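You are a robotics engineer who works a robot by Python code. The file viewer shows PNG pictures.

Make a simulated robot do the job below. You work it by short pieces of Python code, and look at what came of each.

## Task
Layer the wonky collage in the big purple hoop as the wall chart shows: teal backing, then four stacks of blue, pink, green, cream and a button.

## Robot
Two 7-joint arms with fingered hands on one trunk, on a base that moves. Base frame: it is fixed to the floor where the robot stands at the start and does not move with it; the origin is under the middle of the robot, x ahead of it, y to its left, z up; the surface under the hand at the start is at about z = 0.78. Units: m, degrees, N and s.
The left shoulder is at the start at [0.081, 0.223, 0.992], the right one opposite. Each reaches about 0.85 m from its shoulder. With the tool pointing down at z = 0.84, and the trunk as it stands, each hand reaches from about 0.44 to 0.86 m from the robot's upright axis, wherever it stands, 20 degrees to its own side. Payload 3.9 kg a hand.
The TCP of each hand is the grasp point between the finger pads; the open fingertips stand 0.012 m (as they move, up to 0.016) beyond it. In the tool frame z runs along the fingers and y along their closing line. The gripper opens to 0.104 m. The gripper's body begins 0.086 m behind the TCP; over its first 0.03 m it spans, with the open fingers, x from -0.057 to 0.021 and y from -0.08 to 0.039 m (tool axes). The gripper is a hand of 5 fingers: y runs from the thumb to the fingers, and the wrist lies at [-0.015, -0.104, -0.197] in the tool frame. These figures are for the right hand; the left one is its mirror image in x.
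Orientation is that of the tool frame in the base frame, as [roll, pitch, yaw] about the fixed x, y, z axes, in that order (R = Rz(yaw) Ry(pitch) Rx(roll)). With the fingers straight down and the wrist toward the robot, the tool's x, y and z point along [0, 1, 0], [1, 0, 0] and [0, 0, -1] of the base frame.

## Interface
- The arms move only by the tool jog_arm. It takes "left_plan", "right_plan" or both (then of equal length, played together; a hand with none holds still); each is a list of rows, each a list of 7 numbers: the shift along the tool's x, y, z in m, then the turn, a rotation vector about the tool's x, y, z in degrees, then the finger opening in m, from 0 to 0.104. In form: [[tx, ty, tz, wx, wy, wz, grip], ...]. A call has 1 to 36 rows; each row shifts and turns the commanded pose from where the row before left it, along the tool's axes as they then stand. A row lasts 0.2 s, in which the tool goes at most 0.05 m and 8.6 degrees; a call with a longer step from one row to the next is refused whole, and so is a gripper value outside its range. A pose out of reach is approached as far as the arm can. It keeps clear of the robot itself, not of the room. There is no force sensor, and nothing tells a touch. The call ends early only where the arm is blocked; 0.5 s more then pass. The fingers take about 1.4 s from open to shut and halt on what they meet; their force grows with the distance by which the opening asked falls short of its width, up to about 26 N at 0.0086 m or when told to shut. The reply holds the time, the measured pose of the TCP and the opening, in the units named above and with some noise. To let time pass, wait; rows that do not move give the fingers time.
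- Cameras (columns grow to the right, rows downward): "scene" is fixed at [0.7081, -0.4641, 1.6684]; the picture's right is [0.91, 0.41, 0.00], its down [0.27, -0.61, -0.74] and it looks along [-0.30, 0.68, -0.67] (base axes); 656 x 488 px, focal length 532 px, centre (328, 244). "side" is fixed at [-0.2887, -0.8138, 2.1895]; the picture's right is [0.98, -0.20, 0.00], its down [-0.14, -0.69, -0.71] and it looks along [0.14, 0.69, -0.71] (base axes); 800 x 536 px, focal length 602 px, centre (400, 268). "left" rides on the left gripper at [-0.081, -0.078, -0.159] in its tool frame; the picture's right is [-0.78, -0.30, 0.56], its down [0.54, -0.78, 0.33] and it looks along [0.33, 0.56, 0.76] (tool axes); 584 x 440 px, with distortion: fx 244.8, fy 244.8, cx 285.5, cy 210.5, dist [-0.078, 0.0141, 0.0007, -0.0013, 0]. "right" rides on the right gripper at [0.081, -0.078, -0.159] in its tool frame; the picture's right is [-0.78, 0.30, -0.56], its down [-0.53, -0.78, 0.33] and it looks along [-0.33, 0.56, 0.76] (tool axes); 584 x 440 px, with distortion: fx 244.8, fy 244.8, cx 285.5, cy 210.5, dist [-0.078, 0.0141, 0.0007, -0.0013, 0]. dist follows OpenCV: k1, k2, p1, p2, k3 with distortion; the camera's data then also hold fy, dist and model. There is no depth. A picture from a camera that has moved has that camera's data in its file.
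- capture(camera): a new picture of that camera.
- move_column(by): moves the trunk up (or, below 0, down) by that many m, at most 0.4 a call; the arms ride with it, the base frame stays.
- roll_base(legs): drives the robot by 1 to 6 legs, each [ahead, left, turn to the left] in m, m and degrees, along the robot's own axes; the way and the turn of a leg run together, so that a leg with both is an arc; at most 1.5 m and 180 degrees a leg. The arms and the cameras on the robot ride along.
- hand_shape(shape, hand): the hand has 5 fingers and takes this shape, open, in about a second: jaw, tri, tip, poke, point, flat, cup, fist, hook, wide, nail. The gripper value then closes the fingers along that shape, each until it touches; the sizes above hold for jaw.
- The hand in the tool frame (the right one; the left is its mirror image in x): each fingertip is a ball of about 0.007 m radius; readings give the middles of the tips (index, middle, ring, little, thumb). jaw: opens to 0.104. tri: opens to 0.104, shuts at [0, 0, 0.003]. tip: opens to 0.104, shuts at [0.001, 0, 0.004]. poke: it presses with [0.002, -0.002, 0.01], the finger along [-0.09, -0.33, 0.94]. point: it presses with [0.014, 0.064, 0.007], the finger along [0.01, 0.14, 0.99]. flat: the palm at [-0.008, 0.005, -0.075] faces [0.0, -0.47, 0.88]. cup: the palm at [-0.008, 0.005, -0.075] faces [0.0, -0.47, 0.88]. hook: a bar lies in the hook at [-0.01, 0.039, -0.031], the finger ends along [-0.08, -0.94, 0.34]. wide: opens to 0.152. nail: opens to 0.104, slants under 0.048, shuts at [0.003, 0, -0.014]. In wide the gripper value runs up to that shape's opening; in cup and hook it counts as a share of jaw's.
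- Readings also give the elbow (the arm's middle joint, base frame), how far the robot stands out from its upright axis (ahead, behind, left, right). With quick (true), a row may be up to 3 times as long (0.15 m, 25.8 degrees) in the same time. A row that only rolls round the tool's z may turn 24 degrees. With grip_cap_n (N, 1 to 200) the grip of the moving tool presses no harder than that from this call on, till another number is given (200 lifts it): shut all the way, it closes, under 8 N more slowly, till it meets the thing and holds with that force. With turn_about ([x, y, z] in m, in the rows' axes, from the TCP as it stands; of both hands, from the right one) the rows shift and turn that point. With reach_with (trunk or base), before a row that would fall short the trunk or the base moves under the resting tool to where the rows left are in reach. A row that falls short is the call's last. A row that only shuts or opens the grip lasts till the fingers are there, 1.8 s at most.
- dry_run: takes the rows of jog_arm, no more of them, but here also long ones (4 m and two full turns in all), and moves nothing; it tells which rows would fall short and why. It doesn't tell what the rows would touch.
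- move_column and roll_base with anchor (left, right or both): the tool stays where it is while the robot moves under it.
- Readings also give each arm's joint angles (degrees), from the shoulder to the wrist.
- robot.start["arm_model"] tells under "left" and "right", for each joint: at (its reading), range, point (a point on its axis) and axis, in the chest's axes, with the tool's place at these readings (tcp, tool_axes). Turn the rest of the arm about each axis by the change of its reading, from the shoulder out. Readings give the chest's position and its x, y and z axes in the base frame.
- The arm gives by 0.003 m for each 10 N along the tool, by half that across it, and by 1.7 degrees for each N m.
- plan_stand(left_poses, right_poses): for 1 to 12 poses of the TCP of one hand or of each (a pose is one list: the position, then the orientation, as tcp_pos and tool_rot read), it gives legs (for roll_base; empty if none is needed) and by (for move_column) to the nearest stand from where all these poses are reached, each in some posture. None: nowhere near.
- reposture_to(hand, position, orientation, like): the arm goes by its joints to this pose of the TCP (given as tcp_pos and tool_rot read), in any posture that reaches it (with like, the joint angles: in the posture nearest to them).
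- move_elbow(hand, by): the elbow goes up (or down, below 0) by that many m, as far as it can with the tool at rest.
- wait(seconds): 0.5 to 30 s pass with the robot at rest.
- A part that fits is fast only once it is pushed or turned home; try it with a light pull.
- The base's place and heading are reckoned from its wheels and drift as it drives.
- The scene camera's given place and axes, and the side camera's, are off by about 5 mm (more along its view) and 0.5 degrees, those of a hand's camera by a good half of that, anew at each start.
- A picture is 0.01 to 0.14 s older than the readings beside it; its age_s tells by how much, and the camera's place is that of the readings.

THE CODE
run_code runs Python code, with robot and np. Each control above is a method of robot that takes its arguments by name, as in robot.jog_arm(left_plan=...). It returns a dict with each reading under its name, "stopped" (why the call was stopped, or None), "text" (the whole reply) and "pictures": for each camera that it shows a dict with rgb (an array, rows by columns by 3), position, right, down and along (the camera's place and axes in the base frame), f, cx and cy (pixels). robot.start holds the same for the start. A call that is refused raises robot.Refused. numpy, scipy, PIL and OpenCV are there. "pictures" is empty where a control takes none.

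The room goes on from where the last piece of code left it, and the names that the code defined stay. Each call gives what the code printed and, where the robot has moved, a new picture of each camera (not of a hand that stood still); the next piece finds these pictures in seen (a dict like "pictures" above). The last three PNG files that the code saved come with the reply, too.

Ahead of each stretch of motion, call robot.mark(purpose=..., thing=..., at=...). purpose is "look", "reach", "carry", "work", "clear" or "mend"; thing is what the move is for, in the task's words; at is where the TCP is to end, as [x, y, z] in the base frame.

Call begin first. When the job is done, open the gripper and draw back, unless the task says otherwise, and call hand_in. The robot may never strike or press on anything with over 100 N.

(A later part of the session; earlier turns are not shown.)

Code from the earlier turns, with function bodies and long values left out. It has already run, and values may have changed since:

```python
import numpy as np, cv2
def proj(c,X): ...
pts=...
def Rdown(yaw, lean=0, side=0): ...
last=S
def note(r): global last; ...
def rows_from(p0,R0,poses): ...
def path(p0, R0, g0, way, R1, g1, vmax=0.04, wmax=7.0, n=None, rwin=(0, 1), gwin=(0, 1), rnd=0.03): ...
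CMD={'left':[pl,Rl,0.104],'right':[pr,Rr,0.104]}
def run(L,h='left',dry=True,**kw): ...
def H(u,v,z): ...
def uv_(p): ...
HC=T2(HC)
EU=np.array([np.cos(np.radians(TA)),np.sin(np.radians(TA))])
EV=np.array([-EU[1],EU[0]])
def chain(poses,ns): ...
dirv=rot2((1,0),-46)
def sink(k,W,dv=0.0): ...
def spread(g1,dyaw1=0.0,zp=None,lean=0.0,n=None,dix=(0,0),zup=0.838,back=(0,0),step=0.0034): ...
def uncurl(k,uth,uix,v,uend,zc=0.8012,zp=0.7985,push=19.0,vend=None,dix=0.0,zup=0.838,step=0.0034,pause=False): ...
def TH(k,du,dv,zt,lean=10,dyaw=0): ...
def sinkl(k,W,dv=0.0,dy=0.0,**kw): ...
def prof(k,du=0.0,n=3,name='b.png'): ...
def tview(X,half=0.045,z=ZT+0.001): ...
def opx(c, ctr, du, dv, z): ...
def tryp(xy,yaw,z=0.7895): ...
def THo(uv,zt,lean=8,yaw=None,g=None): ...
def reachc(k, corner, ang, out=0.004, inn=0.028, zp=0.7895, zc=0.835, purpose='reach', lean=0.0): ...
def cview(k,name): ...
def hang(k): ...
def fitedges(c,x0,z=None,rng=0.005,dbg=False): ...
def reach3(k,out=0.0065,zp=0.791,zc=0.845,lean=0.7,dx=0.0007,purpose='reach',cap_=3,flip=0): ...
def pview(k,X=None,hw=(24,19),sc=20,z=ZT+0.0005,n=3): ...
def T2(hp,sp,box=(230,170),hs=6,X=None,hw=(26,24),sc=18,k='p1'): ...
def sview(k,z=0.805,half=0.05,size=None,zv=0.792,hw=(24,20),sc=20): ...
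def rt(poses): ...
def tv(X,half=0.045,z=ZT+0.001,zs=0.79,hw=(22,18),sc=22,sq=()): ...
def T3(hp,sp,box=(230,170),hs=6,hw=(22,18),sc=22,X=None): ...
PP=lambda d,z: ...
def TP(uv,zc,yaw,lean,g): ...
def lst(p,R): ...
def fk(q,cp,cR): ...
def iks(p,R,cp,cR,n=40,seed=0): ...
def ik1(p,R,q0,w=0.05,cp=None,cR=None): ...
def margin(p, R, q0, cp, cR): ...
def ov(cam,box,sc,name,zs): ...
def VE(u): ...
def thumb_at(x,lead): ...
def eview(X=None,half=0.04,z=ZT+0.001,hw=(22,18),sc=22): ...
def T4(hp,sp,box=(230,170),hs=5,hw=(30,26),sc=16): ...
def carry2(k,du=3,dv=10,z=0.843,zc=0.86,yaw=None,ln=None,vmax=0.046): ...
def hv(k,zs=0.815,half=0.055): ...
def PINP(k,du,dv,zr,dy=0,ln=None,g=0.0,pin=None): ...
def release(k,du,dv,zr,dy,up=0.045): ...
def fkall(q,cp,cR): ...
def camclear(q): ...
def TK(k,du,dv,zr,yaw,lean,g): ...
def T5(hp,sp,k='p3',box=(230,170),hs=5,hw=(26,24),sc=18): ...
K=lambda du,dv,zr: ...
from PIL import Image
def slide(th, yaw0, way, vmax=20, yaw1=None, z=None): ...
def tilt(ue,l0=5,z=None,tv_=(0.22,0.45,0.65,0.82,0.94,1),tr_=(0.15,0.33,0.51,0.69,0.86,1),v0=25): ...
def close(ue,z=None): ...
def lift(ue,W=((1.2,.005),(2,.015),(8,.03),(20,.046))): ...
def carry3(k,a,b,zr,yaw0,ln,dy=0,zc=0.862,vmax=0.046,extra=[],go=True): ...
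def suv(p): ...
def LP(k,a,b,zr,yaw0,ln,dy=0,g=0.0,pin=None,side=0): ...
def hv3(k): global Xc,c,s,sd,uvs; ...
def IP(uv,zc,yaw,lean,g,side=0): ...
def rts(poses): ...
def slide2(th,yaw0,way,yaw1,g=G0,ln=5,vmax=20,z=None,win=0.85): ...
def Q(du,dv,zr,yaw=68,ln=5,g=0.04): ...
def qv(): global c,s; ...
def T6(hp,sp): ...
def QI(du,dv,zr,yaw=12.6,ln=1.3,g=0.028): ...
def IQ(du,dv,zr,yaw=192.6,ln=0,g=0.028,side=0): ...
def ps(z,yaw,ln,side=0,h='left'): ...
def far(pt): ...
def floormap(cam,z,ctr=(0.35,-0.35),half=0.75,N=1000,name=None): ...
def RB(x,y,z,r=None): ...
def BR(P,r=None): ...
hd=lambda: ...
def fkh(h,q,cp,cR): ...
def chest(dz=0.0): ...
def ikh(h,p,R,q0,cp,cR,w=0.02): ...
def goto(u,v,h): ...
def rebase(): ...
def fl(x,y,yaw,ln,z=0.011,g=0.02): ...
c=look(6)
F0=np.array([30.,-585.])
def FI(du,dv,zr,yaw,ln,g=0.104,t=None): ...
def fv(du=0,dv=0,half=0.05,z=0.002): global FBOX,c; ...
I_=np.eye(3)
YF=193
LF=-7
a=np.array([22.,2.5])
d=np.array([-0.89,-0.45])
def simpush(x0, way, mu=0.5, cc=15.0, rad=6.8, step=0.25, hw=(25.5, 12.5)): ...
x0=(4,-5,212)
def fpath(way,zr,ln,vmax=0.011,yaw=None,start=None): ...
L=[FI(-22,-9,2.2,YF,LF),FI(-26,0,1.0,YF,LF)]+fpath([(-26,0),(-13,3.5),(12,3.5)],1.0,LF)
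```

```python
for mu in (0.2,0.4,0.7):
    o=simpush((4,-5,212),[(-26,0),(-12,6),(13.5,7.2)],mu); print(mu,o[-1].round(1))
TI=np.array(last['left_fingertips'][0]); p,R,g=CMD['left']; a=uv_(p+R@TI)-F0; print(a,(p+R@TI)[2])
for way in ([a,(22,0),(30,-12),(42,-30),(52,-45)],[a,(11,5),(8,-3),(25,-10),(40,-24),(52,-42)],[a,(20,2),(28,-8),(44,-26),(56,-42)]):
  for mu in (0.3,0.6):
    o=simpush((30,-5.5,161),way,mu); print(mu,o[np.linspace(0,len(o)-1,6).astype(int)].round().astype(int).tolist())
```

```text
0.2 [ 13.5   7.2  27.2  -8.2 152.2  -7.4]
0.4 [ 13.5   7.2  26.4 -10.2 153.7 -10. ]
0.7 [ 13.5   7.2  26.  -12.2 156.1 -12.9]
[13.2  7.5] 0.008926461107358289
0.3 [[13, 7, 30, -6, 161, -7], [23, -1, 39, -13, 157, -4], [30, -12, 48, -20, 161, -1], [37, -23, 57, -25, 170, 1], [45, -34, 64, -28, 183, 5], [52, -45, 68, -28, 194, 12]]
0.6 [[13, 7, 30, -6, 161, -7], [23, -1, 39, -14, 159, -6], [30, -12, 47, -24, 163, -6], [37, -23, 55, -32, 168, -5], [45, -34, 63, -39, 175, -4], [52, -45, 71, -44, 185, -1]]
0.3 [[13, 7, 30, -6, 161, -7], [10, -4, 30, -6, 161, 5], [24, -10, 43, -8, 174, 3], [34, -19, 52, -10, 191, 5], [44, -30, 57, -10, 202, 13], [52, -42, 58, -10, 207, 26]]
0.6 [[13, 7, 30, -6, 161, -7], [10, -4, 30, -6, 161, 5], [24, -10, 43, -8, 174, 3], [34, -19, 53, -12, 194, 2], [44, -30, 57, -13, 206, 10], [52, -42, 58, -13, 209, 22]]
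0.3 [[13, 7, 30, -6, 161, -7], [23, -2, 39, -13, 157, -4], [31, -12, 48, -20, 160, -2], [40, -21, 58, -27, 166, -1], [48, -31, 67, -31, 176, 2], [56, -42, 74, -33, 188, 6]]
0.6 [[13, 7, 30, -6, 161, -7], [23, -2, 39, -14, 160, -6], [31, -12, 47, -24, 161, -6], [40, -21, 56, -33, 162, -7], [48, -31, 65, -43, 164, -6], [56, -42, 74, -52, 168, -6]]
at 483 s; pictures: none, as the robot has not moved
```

```python
way=[a,(24,3),(35,-8),(44,-24)]
for mu in (0.3,0.45,0.6):
    o=simpush((28.5,-8,161),way+[(48,-42)],mu); print(mu,o[np.linspace(0,len(o)-1,6).astype(int)].round().astype(int).tolist())
L=fpath(way,1.6,(LF,-12)); print(len(L),rts(L+[FI(48,-42,1.6,YF,-14)]))
run(L); fv(50,-35)
```

```text
0.3 [[13, 7, 29, -8, 161, -10], [25, 2, 37, -15, 146, -8], [34, -7, 44, -25, 137, -6], [41, -18, 49, -36, 131, -5], [45, -30, 54, -47, 128, -4], [48, -42, 59, -58, 131, -2]]
0.45 [[13, 7, 29, -8, 161, -10], [25, 2, 37, -15, 147, -8], [34, -7, 43, -25, 137, -7], [41, -18, 49, -36, 131, -6], [45, -30, 52, -48, 127, -6], [48, -42, 55, -61, 128, -5]]
0.6 [[13, 7, 29, -8, 161, -10], [25, 2, 37, -15, 147, -8], [34, -7, 43, -25, 137, -7], [41, -18, 48, -36, 131, -6], [45, -30, 52, -48, 127, -6], [48, -42, 55, -61, 128, -6]]
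6 OK
t 484.5 stop None tcp [ 0.5932 -0.1111  0.0221] err [-0.9  1.3 -0.4] rot [-168.1, 0.1, -166.8] gap 0.1039 ix [-1.2, 58.0, 1.9] mid [7.9, -4.8, -46.8] th [0.3, -59.5, 2.3]
index [ 44.7 -23.5] 1.2 thumb [  46.1 -138.5] 25.0 cam [ 126.3 -120.5] 0.194 (np.int64(231), np.int64(154))
at 485 s; pictures: scene, left, side, a.png, c.png
```

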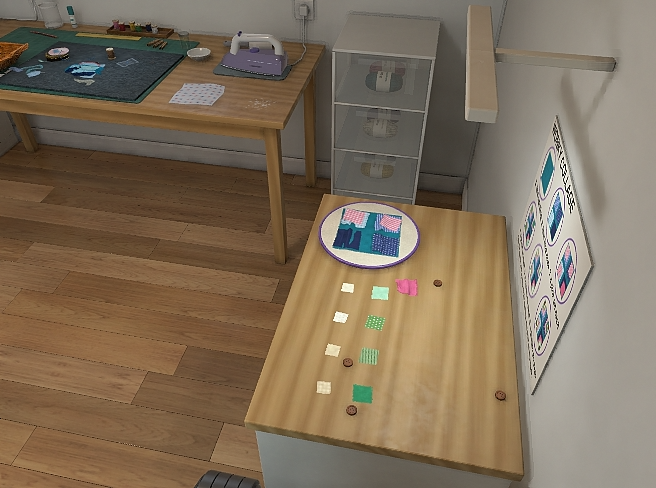

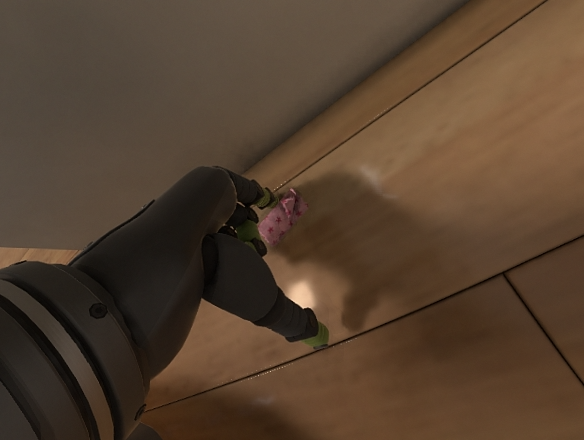

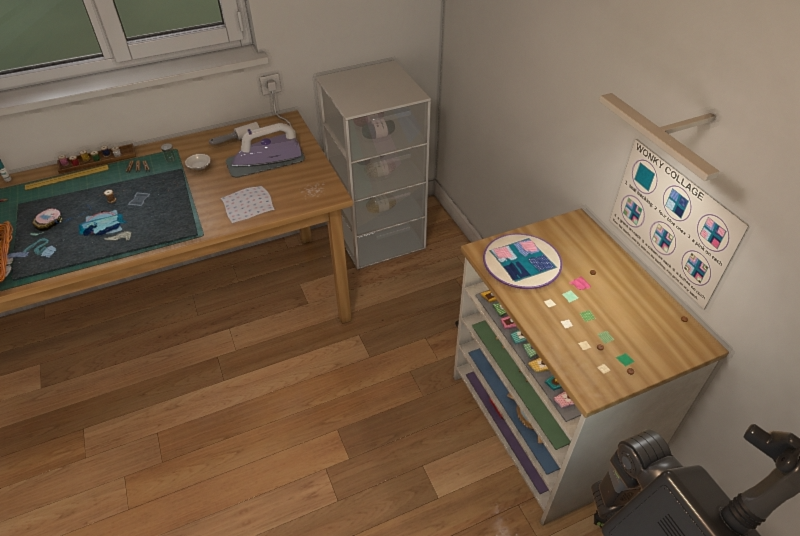

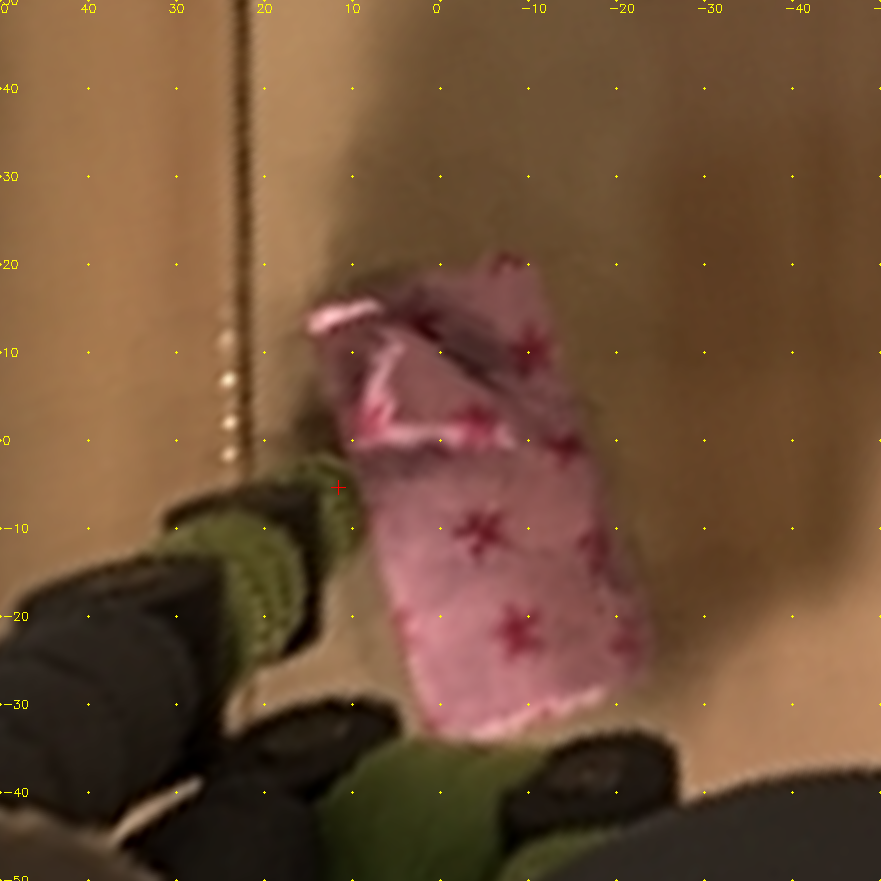

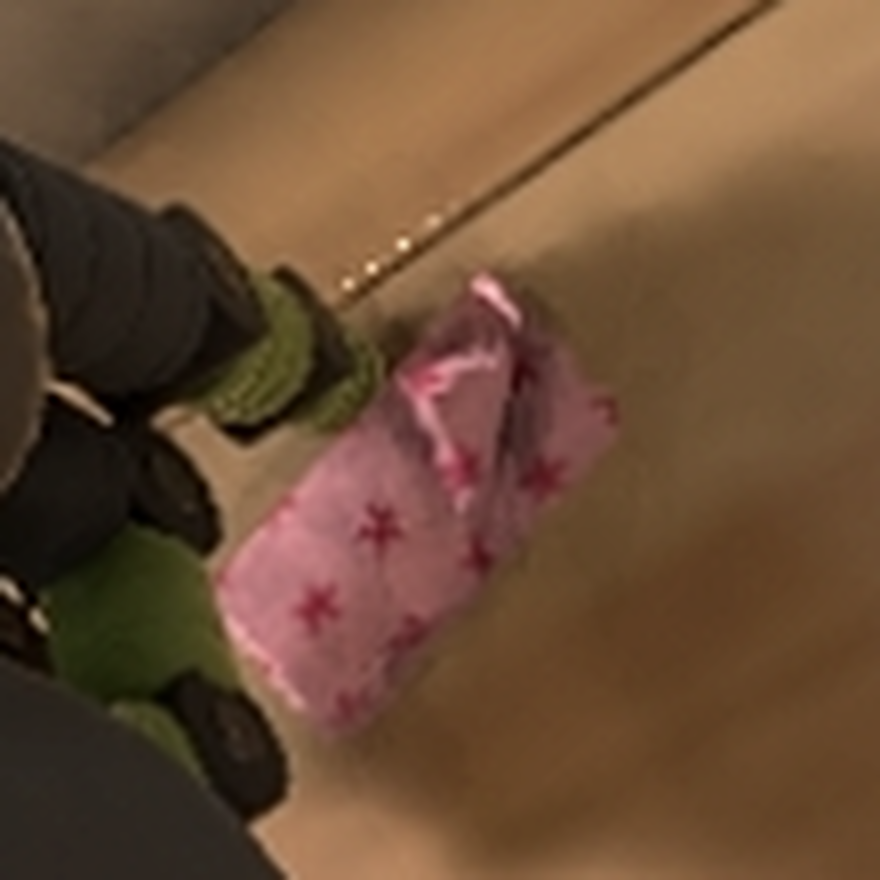

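```python
import inspect
fv(44,-38,0.05)
Image.fromarray(np.clip(c['rgb']*1.3,0,255).astype(np.uint8)).resize((1168,880)).save('b.png')
```

```text
index [ 44.7 -23.5] 1.2 thumb [  46.1 -138.5] 25.0 cam [ 126.3 -120.5] 0.194 (np.int64(227), np.int64(160))
at 485 s; pictures: a.png, c.png, b.png
```

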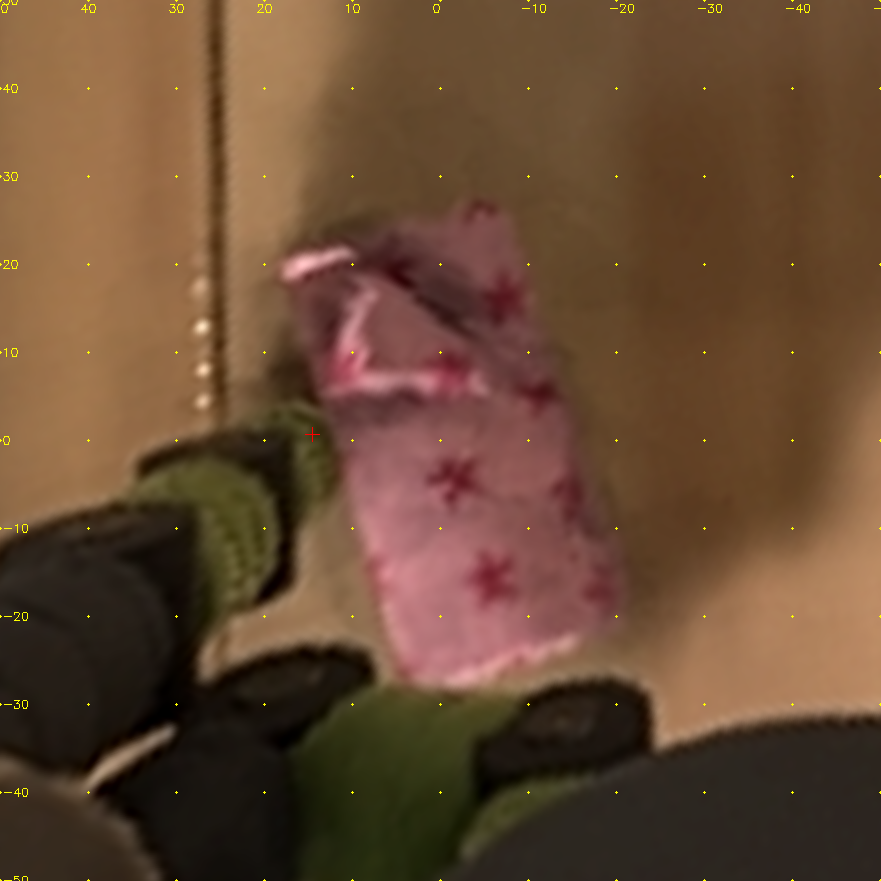

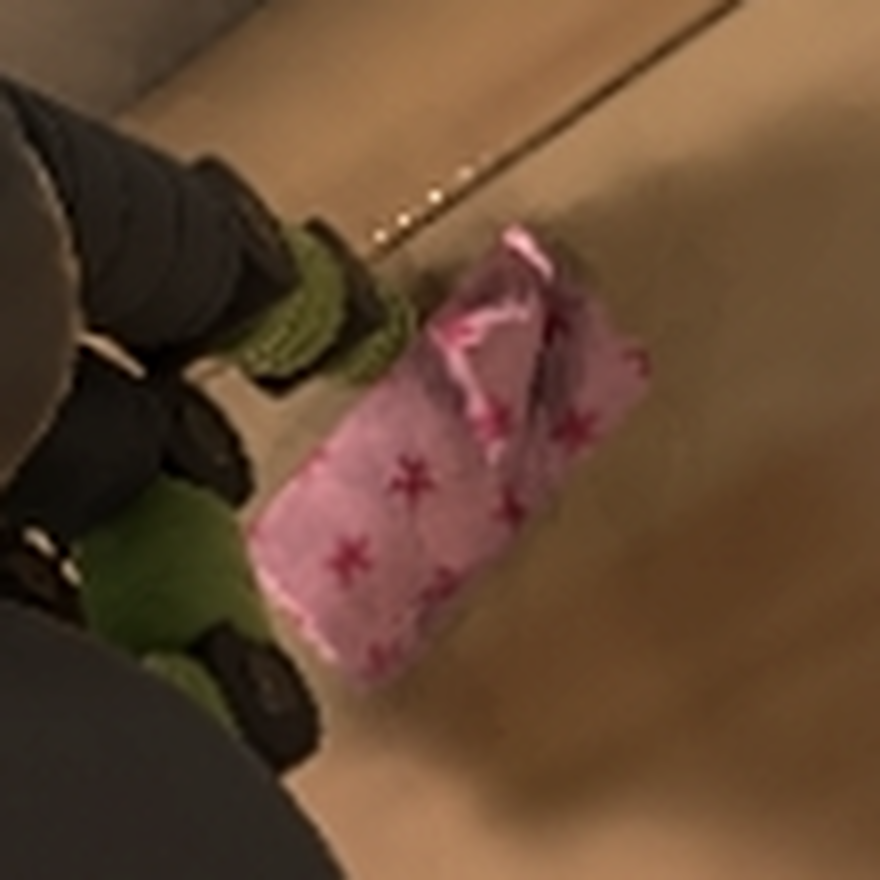

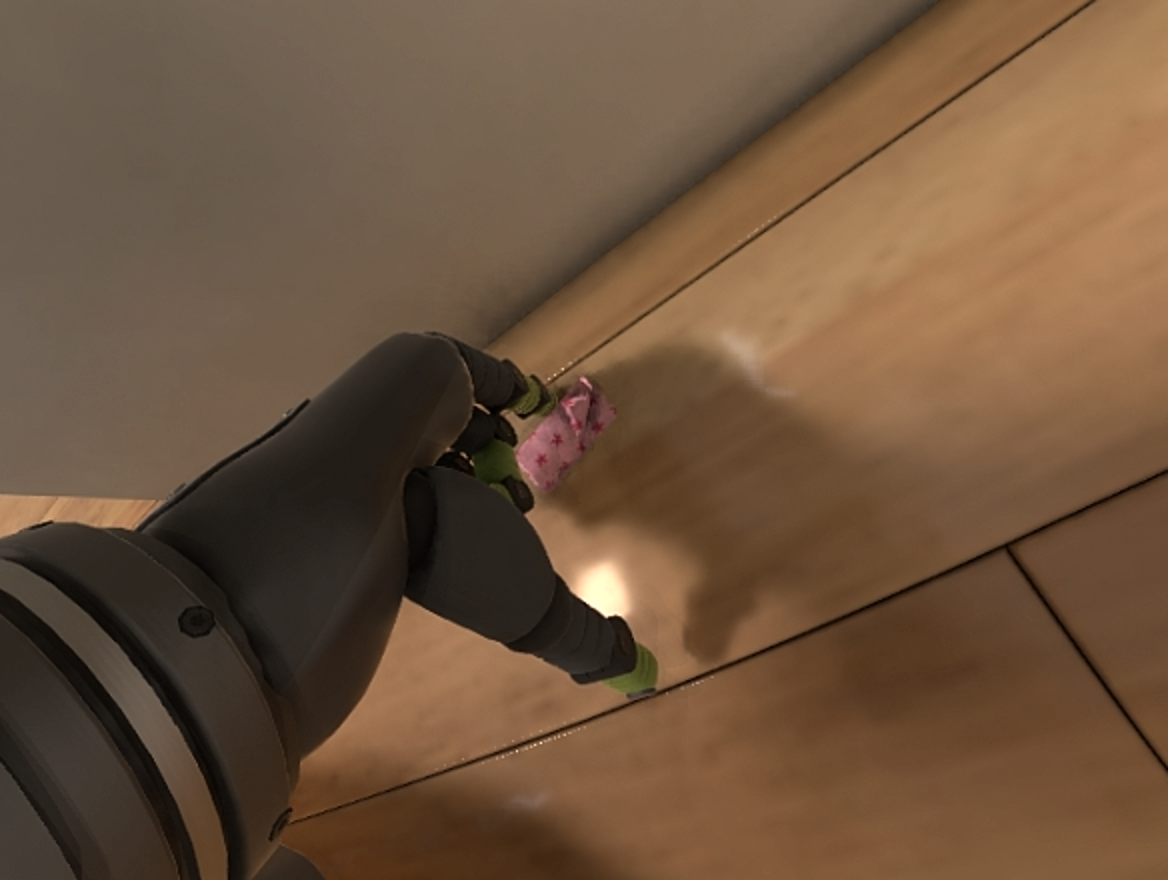

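```python
cA=c
def FT(du,dv,z,yaw,ln,g,side=0): return np.array(H((F0[0]+du)/1000,(F0[1]+dv)/1000,z)),Rdown(yaw,ln,side),g
def ok(P):
    p0,R0,g0=CMD['left']; t=robot.dry_run(left_plan=rows_from(p0,R0,P))['text']
    return '.' if 'every row is in reach' in t else ('B' if 'meet' in t[:200] else 'r')
for z in (0.04,0.06,0.08):
    print(z,[(y,ln,ok([FT(58,-45,z,y,ln,0.04)])) for y in (193,205,220,235) for ln in (-10,0)])
print(BR(FT(58,-40,0,0,0,0)[0]))
```

```text
0.04 [(193, -10, '.'), (193, 0, '.'), (205, -10, '.'), (205, 0, '.'), (220, -10, '.'), (220, 0, '.'), (235, -10, '.'), (235, 0, 'r')]
0.06 [(193, -10, '.'), (193, 0, '.'), (205, -10, '.'), (205, 0, '.'), (220, -10, '.'), (220, 0, '.'), (235, -10, '.'), (235, 0, '.')]
0.08 [(193, -10, '.'), (193, 0, '.'), (205, -10, '.'), (205, 0, '.'), (220, -10, '.'), (220, 0, '.'), (235, -10, '.'), (235, 0, '.')]
[0.34721727 0.3371468  0.        ]
at 485 s; pictures: scene, side
```

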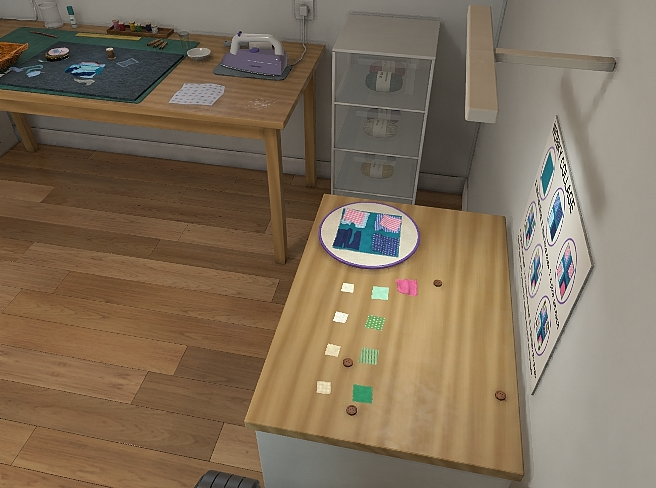

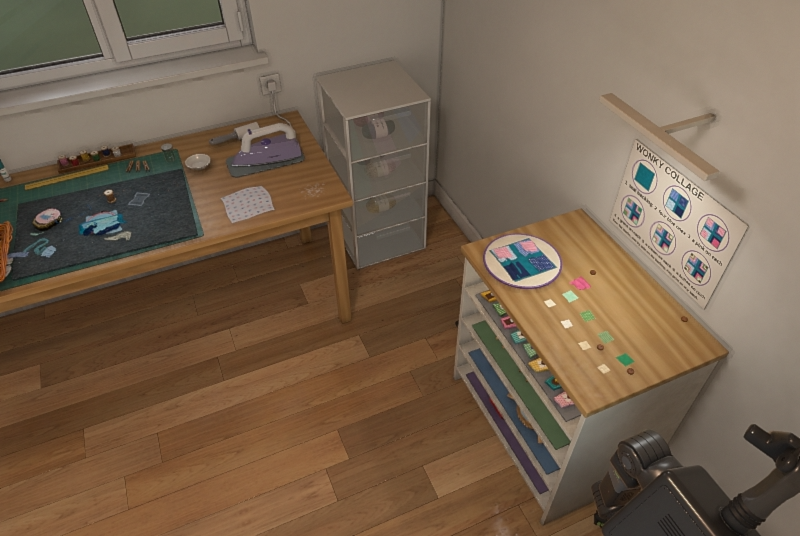

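```python
P1=FI(44.7,-22.5,16,193,-12)
P2=FT(62,-54,0.036,212,-8,0.045)
robot.mark(purpose='mend',thing='star pink patch on the floor',at=[float(v) for v in P2[0]])
L=chain([P1],[2])+path(P1[0],P1[1],0.104,[P2[0]],P2[1],P2[2],n=6)
run(L)
fv(50,-38,0.04); cB=c
```

```text
t 486.7 stop None tcp [ 0.607  -0.0832  0.0357] err [ 0.7 -0.2 -0.3] rot [-171.8, -0.1, -148.1] gap 0.0523 ix [0.2, 31.3, 4.7] mid [7.9, -4.8, -46.8] th [0.2, -35.2, 3.6]
index [ 52.5 -25.9] 19.0 thumb [ 75.2 -87.6] 29.5 cam [157.8 -76.9] 0.203 (np.int64(239), np.int64(188))
at 487 s; pictures: scene, left, side, a.png, c.png
```

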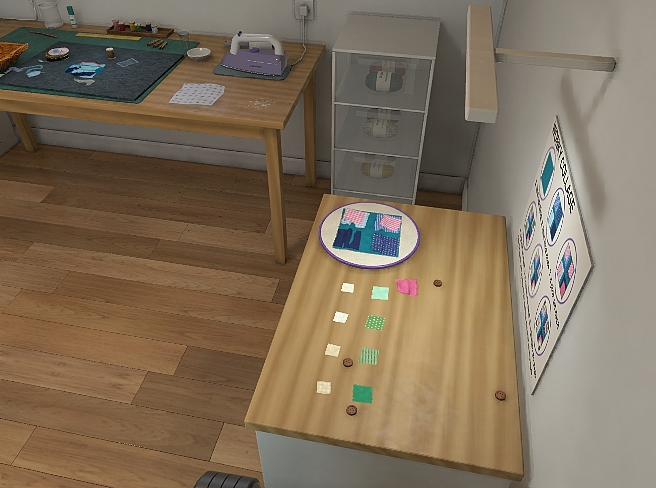

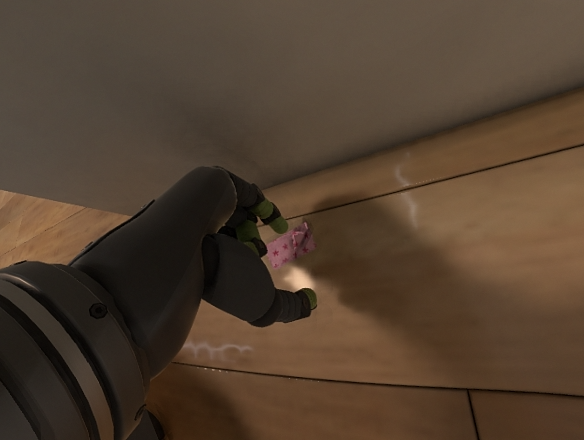

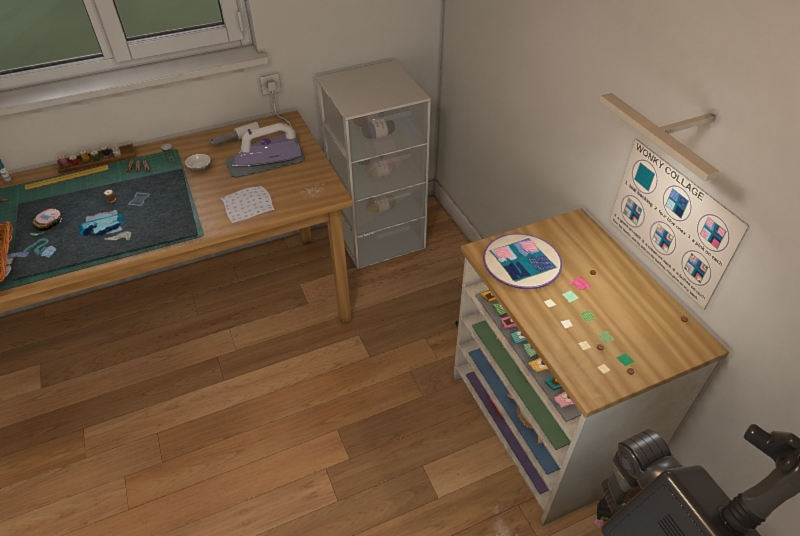

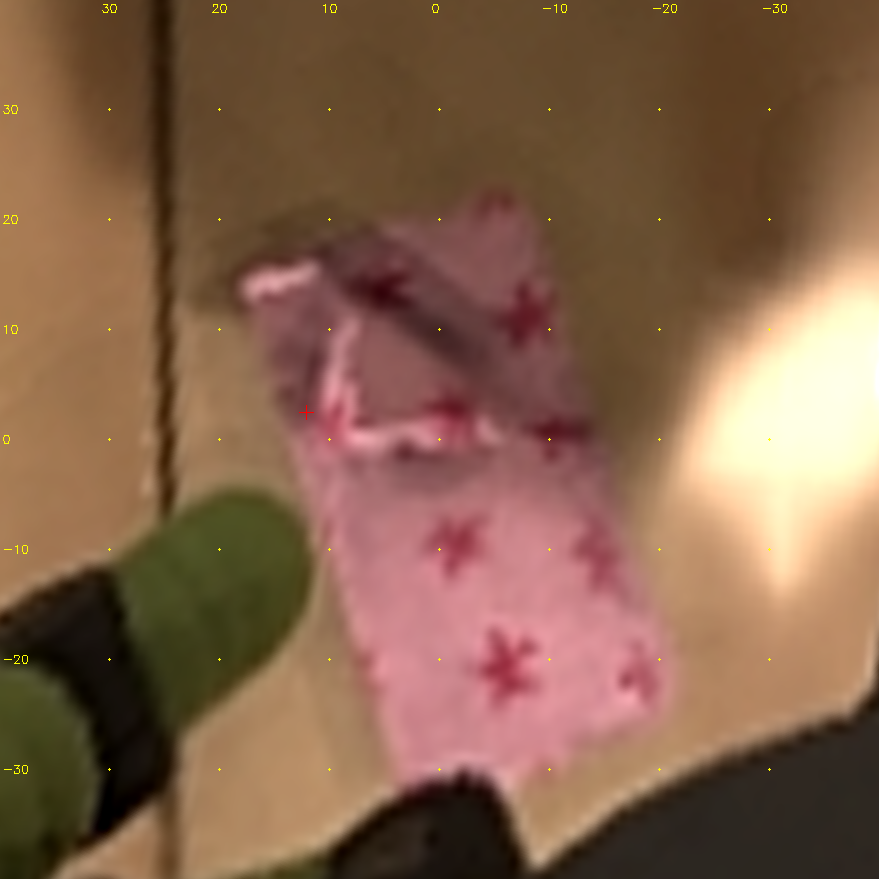

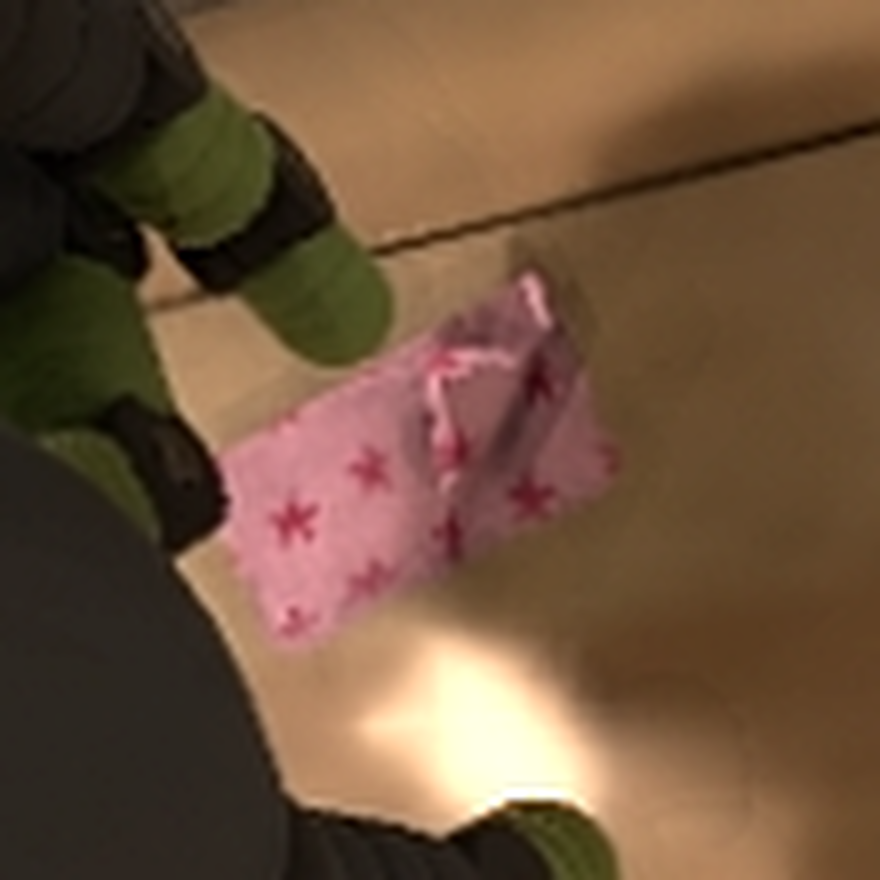

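```python
def rect(c,ctr,half,z,res=0.25):
    g=np.arange(-half,half,res); U,V=np.meshgrid(-g,-g,indexing='ij')
    X=np.zeros(U.shape+(3,)); X[...,:2]=HC+((F0[0]+ctr[0]+U)[...,None]*EU+(F0[1]+ctr[1]+V)[...,None]*EV)/1000; X[...,2]=z/1000
    q=proj(c,X).astype(np.float32); return cv2.remap(c['rgb'],q[...,0],q[...,1],cv2.INTER_CUBIC)
def hmatch(c1,c2,pt,w=4,off=(0,0),zs=np.arange(-4,22,0.5)):
    # pt: projected (z=2) place in c1
    X=np.array(H((F0[0]+pt[0])/1000,(F0[1]+pt[1])/1000,0.002)); d=X-c1['position']; best=[]
    for z in zs:
        Y=c1['position']+d*(z/1000-c1['position'][2])/d[2]; p=uv_(Y)-F0
        a=rect(c1,p,w,z).astype(float); b=rect(c2,p+np.array(off),w,z).astype(float)
        a=np.log(a+5); b=np.log(b+5); a-=a.mean((0,1)); b-=b.mean((0,1)); best.append(((a*b).sum()/np.sqrt((a*a).sum()*(b*b).sum()),z,p.round(1)))
    return max(best,key=lambda t:t[0])
# offset from floor-level stars
bo=[]
for ou in np.arange(-1,3.1,0.25):
    for ov in np.arange(-2,2.1,0.25):
        a=rect(cA,(64,-44),7,1).astype(float); b=rect(cB,(64+ou,-44+ov),7,1).astype(float)
        a=np.log(a+5); b=np.log(b+5); a-=a.mean((0,1)); b-=b.mean((0,1)); bo.append(((a*b).sum()/np.sqrt((a*a).sum()*(b*b).sum()),ou,ov))
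bo=max(bo); print(bo)
for nm,pt in dict(apex=(51,-27),earstar=(51,-39),earside=(57,-28),foldstar=(63,-33),crowncorner=(63,-23),flap1=(40,-39.5),flap2=(28,-44),hem1=(50,-49),hem2=(38,-52),hem3=(27,-56),crownstar=(29,-30.5)).items():
    print(nm,hmatch(cA,cB,pt,3.5,bo[1:]))
```

```text
(np.float64(0.8684649395945198), np.float64(0.5), np.float64(-0.5))
apex (np.float64(0.39651055335638463), np.float64(4.0), array([ 51.8, -28. ]))
earstar (np.float64(0.8078812816420706), np.float64(2.5), array([ 51.2, -39.2]))
earside (np.float64(0.9149810657980054), np.float64(3.5), array([ 57.5, -28.7]))
foldstar (np.float64(0.6746270696442118), np.float64(0.5), array([ 62.5, -32.3]))
crowncorner (np.float64(0.7309704492272365), np.float64(3.5), array([ 63.5, -23.8]))
flap1 (np.float64(0.9170677941796086), np.float64(-1.5), array([ 38.4, -38. ]))
flap2 (np.float64(0.8831758898889187), np.float64(-0.5), array([ 26.7, -43. ]))
hem1 (np.float64(0.9062238741134963), np.float64(-4.0), array([ 47.6, -46.8]))
hem2 (np.float64(0.8349103066155822), np.float64(-3.5), array([ 35.5, -50. ]))
hem3 (np.float64(0.750571949779363), np.float64(-2.5), array([ 24.7, -54.5]))
crownstar (np.float64(0.9669625507252021), np.float64(3.5), array([ 29.8, -31.2]))
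at 487 s; pictures: none, as the robot has not moved
```

```python
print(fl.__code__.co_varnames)
xs=(0.19,0.21,0.23,0.25,0.27)
for yr in (185,197,207):
    for ln in (4,0,-6):
        print(yr,ln,' '.join(''.join(fl(x,y,yr,ln,0.0105,0.02) for x in xs) for y in (0.28,0.30,0.32)))
```

```text
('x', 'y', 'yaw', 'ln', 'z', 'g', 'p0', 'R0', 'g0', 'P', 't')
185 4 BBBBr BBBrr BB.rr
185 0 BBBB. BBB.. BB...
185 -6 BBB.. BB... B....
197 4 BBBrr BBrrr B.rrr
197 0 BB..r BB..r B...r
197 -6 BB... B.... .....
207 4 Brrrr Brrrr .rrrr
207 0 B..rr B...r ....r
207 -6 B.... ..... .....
at 487 s; pictures: scene, side
```

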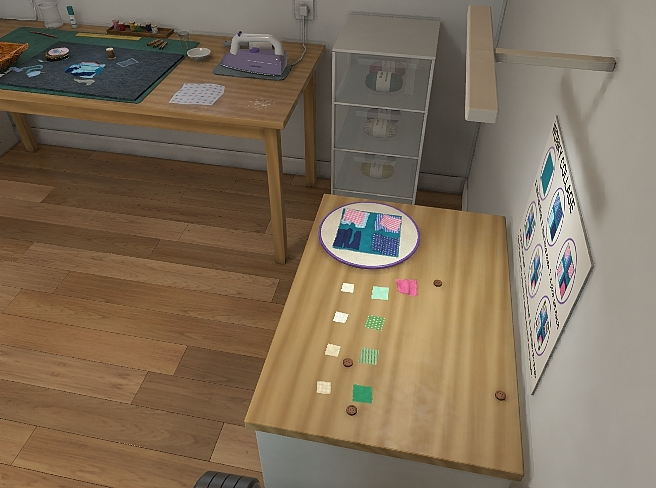

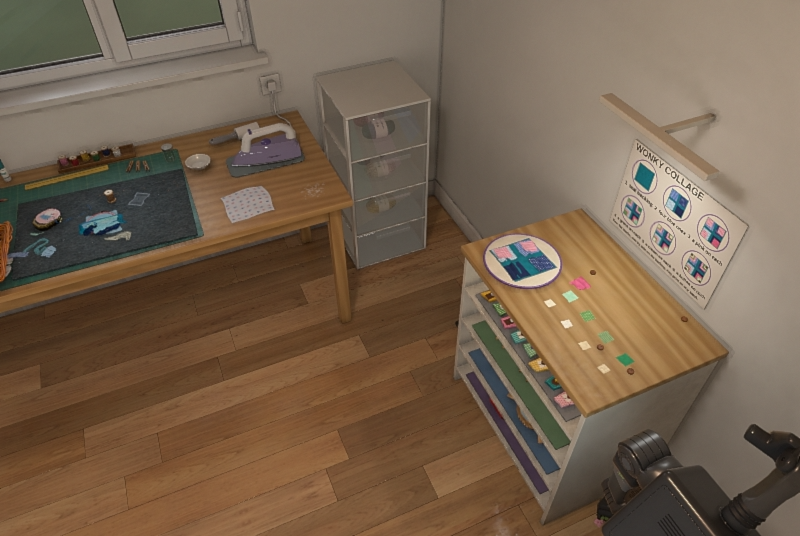

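```python
robot.mark(purpose='mend',thing='star pink patch on the floor',at=[float(v) for v in CMD['left'][0]])
r=note(robot.roll_base(legs=[[0.10,0,0]],anchor='left')); print(r['stopped'],r['robot x, y, heading'],r['left_joint angles'],r['stands out'])
rebase()
fv(50,-38,0.04); cC=c
```

```text
None [0.4247, -0.4524, 11.6] [19.3, 7.6, -11.8, 48.2, -23.7, -54.2, 139.5] [0.391, 0.467, 0.38, 0.353]
sync: cmd-mine mm [-0.3 -0.8  0.4] meas-cmd [ 0.3  0.8 -0.4] rpy [-171.89   -0.14 -148.2 ]
index [ 55.9 -26.8] 20.9 thumb [ 75.9 -81.9] 30.4 cam [160.1 -75.8] 0.204 (np.int64(237), np.int64(190))
at 489 s; pictures: scene, right, side, a.png, c.png
```

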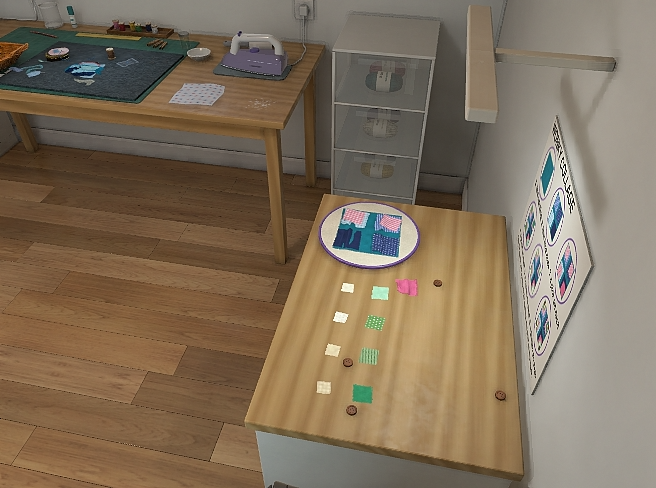

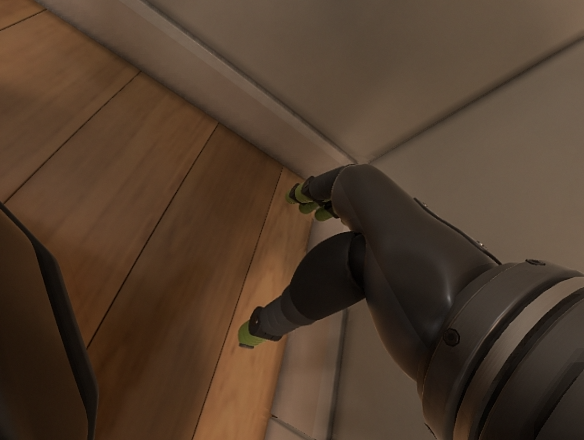

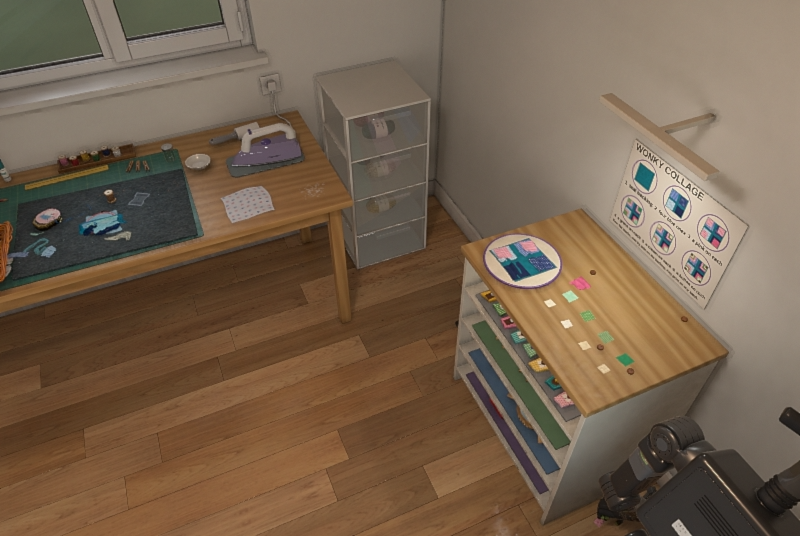

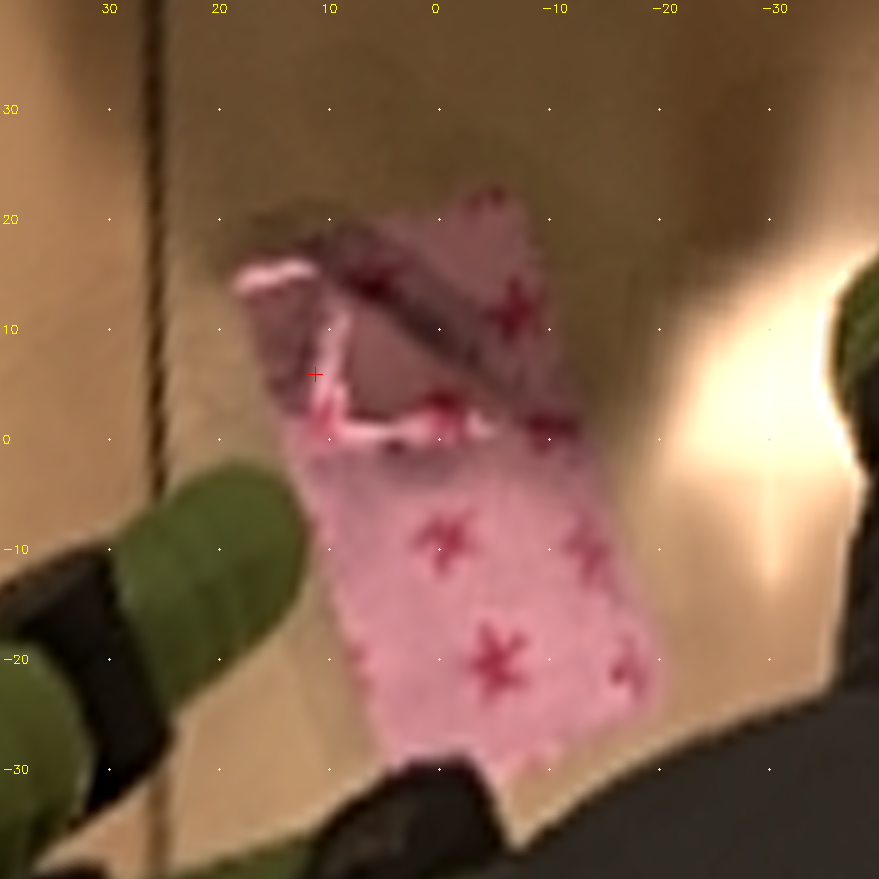

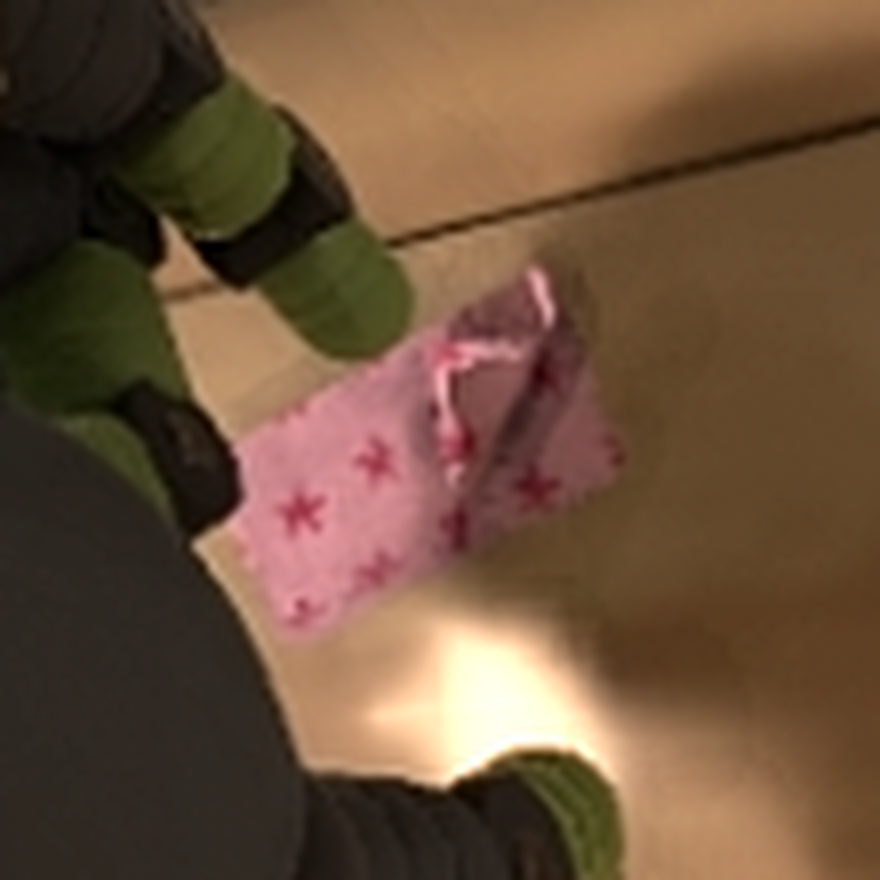

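```python
print(last['left_fingertips'],last['left_finger_gap'])
TI45=np.mean([robot.capture(camera='left')['left_fingertips'][0] for i in range(3)],0); print(TI45)
def dirv(a): return np.array([np.cos(np.radians(a)),np.sin(np.radians(a))])
com=np.array([45.3,-39.7]); n_=dirv(106)
pts=[(com+23*n_,14),(com+23*n_,5),(com+22*n_,1.4)]+[(com+s*n_,1.3) for s in (17,10,2,-6,-12,-16)]
L=[FI(*p,zr,209,-7,0.045,TI45) for p,zr in pts]
L=chain([L[0]],[2])+L[1:]
print(rt(L))
robot.mark(purpose='mend',thing='star pink patch on the floor',at=[float(v) for v in L[-1][0]])
run(L)
fv(54,-72,0.04); cD=c
```

```text
[[-0.0001, 0.0287, 0.0039], [0.0079, -0.0048, -0.0468], [0.0249, -0.0062, -0.0551], [0.0371, -0.0076, -0.0618], [0.0, -0.0307, 0.0027]] 0.0452
Traceback (most recent call last):
  File "code262", line 2, in <module>
    TI45=np.mean([robot.capture(camera='left')['left_fingertips'][0] for i in range(3)],0); print(TI45)
                  ~~~~~~~~~~~~~~~~~~~~~~~~~~~~^^^^^^^^^^^^^^^^^^^
KeyError: 'left_fingertips'
at 489 s; pictures: none, as the robot has not moved
```

```python
TI45=np.array([-0.0001,0.0287,0.0039])
def dirv(a): return np.array([np.cos(np.radians(a)),np.sin(np.radians(a))])
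com=np.array([45.3,-39.7]); n_=dirv(106)
pts=[(com+23*n_,14),(com+23*n_,5),(com+22*n_,1.4)]+[(com+s*n_,1.3) for s in (17,10,2,-6,-12,-16)]
L=[FI(*p,zr,209,-7,0.045,TI45) for p,zr in pts]
L=chain([L[0]],[2])+L[1:]
print(rt(L))
robot.mark(purpose='mend',thing='star pink patch on the floor',at=[float(v) for v in L[-1][0]])
run(L)
fv(54,-72,0.04); cD=c
```

```text
OK
t 491.9 stop None tcp [ 0.6077 -0.1097  0.0157] err [-0.3  1.4  0. ] rot [-173.1, -0.1, -151.0] gap 0.0449 ix [-0.1, 28.7, 3.9] mid [7.9, -4.8, -46.8] th [0.0, -30.7, 2.7]
index [ 50.6 -54.3] 1.6 thumb [  68.  -110.5] 9.9 cam [ 153.2 -111.9] 0.183 (np.int64(237), np.int64(193))
at 492 s; pictures: scene, left, side, a.png, c.png
```

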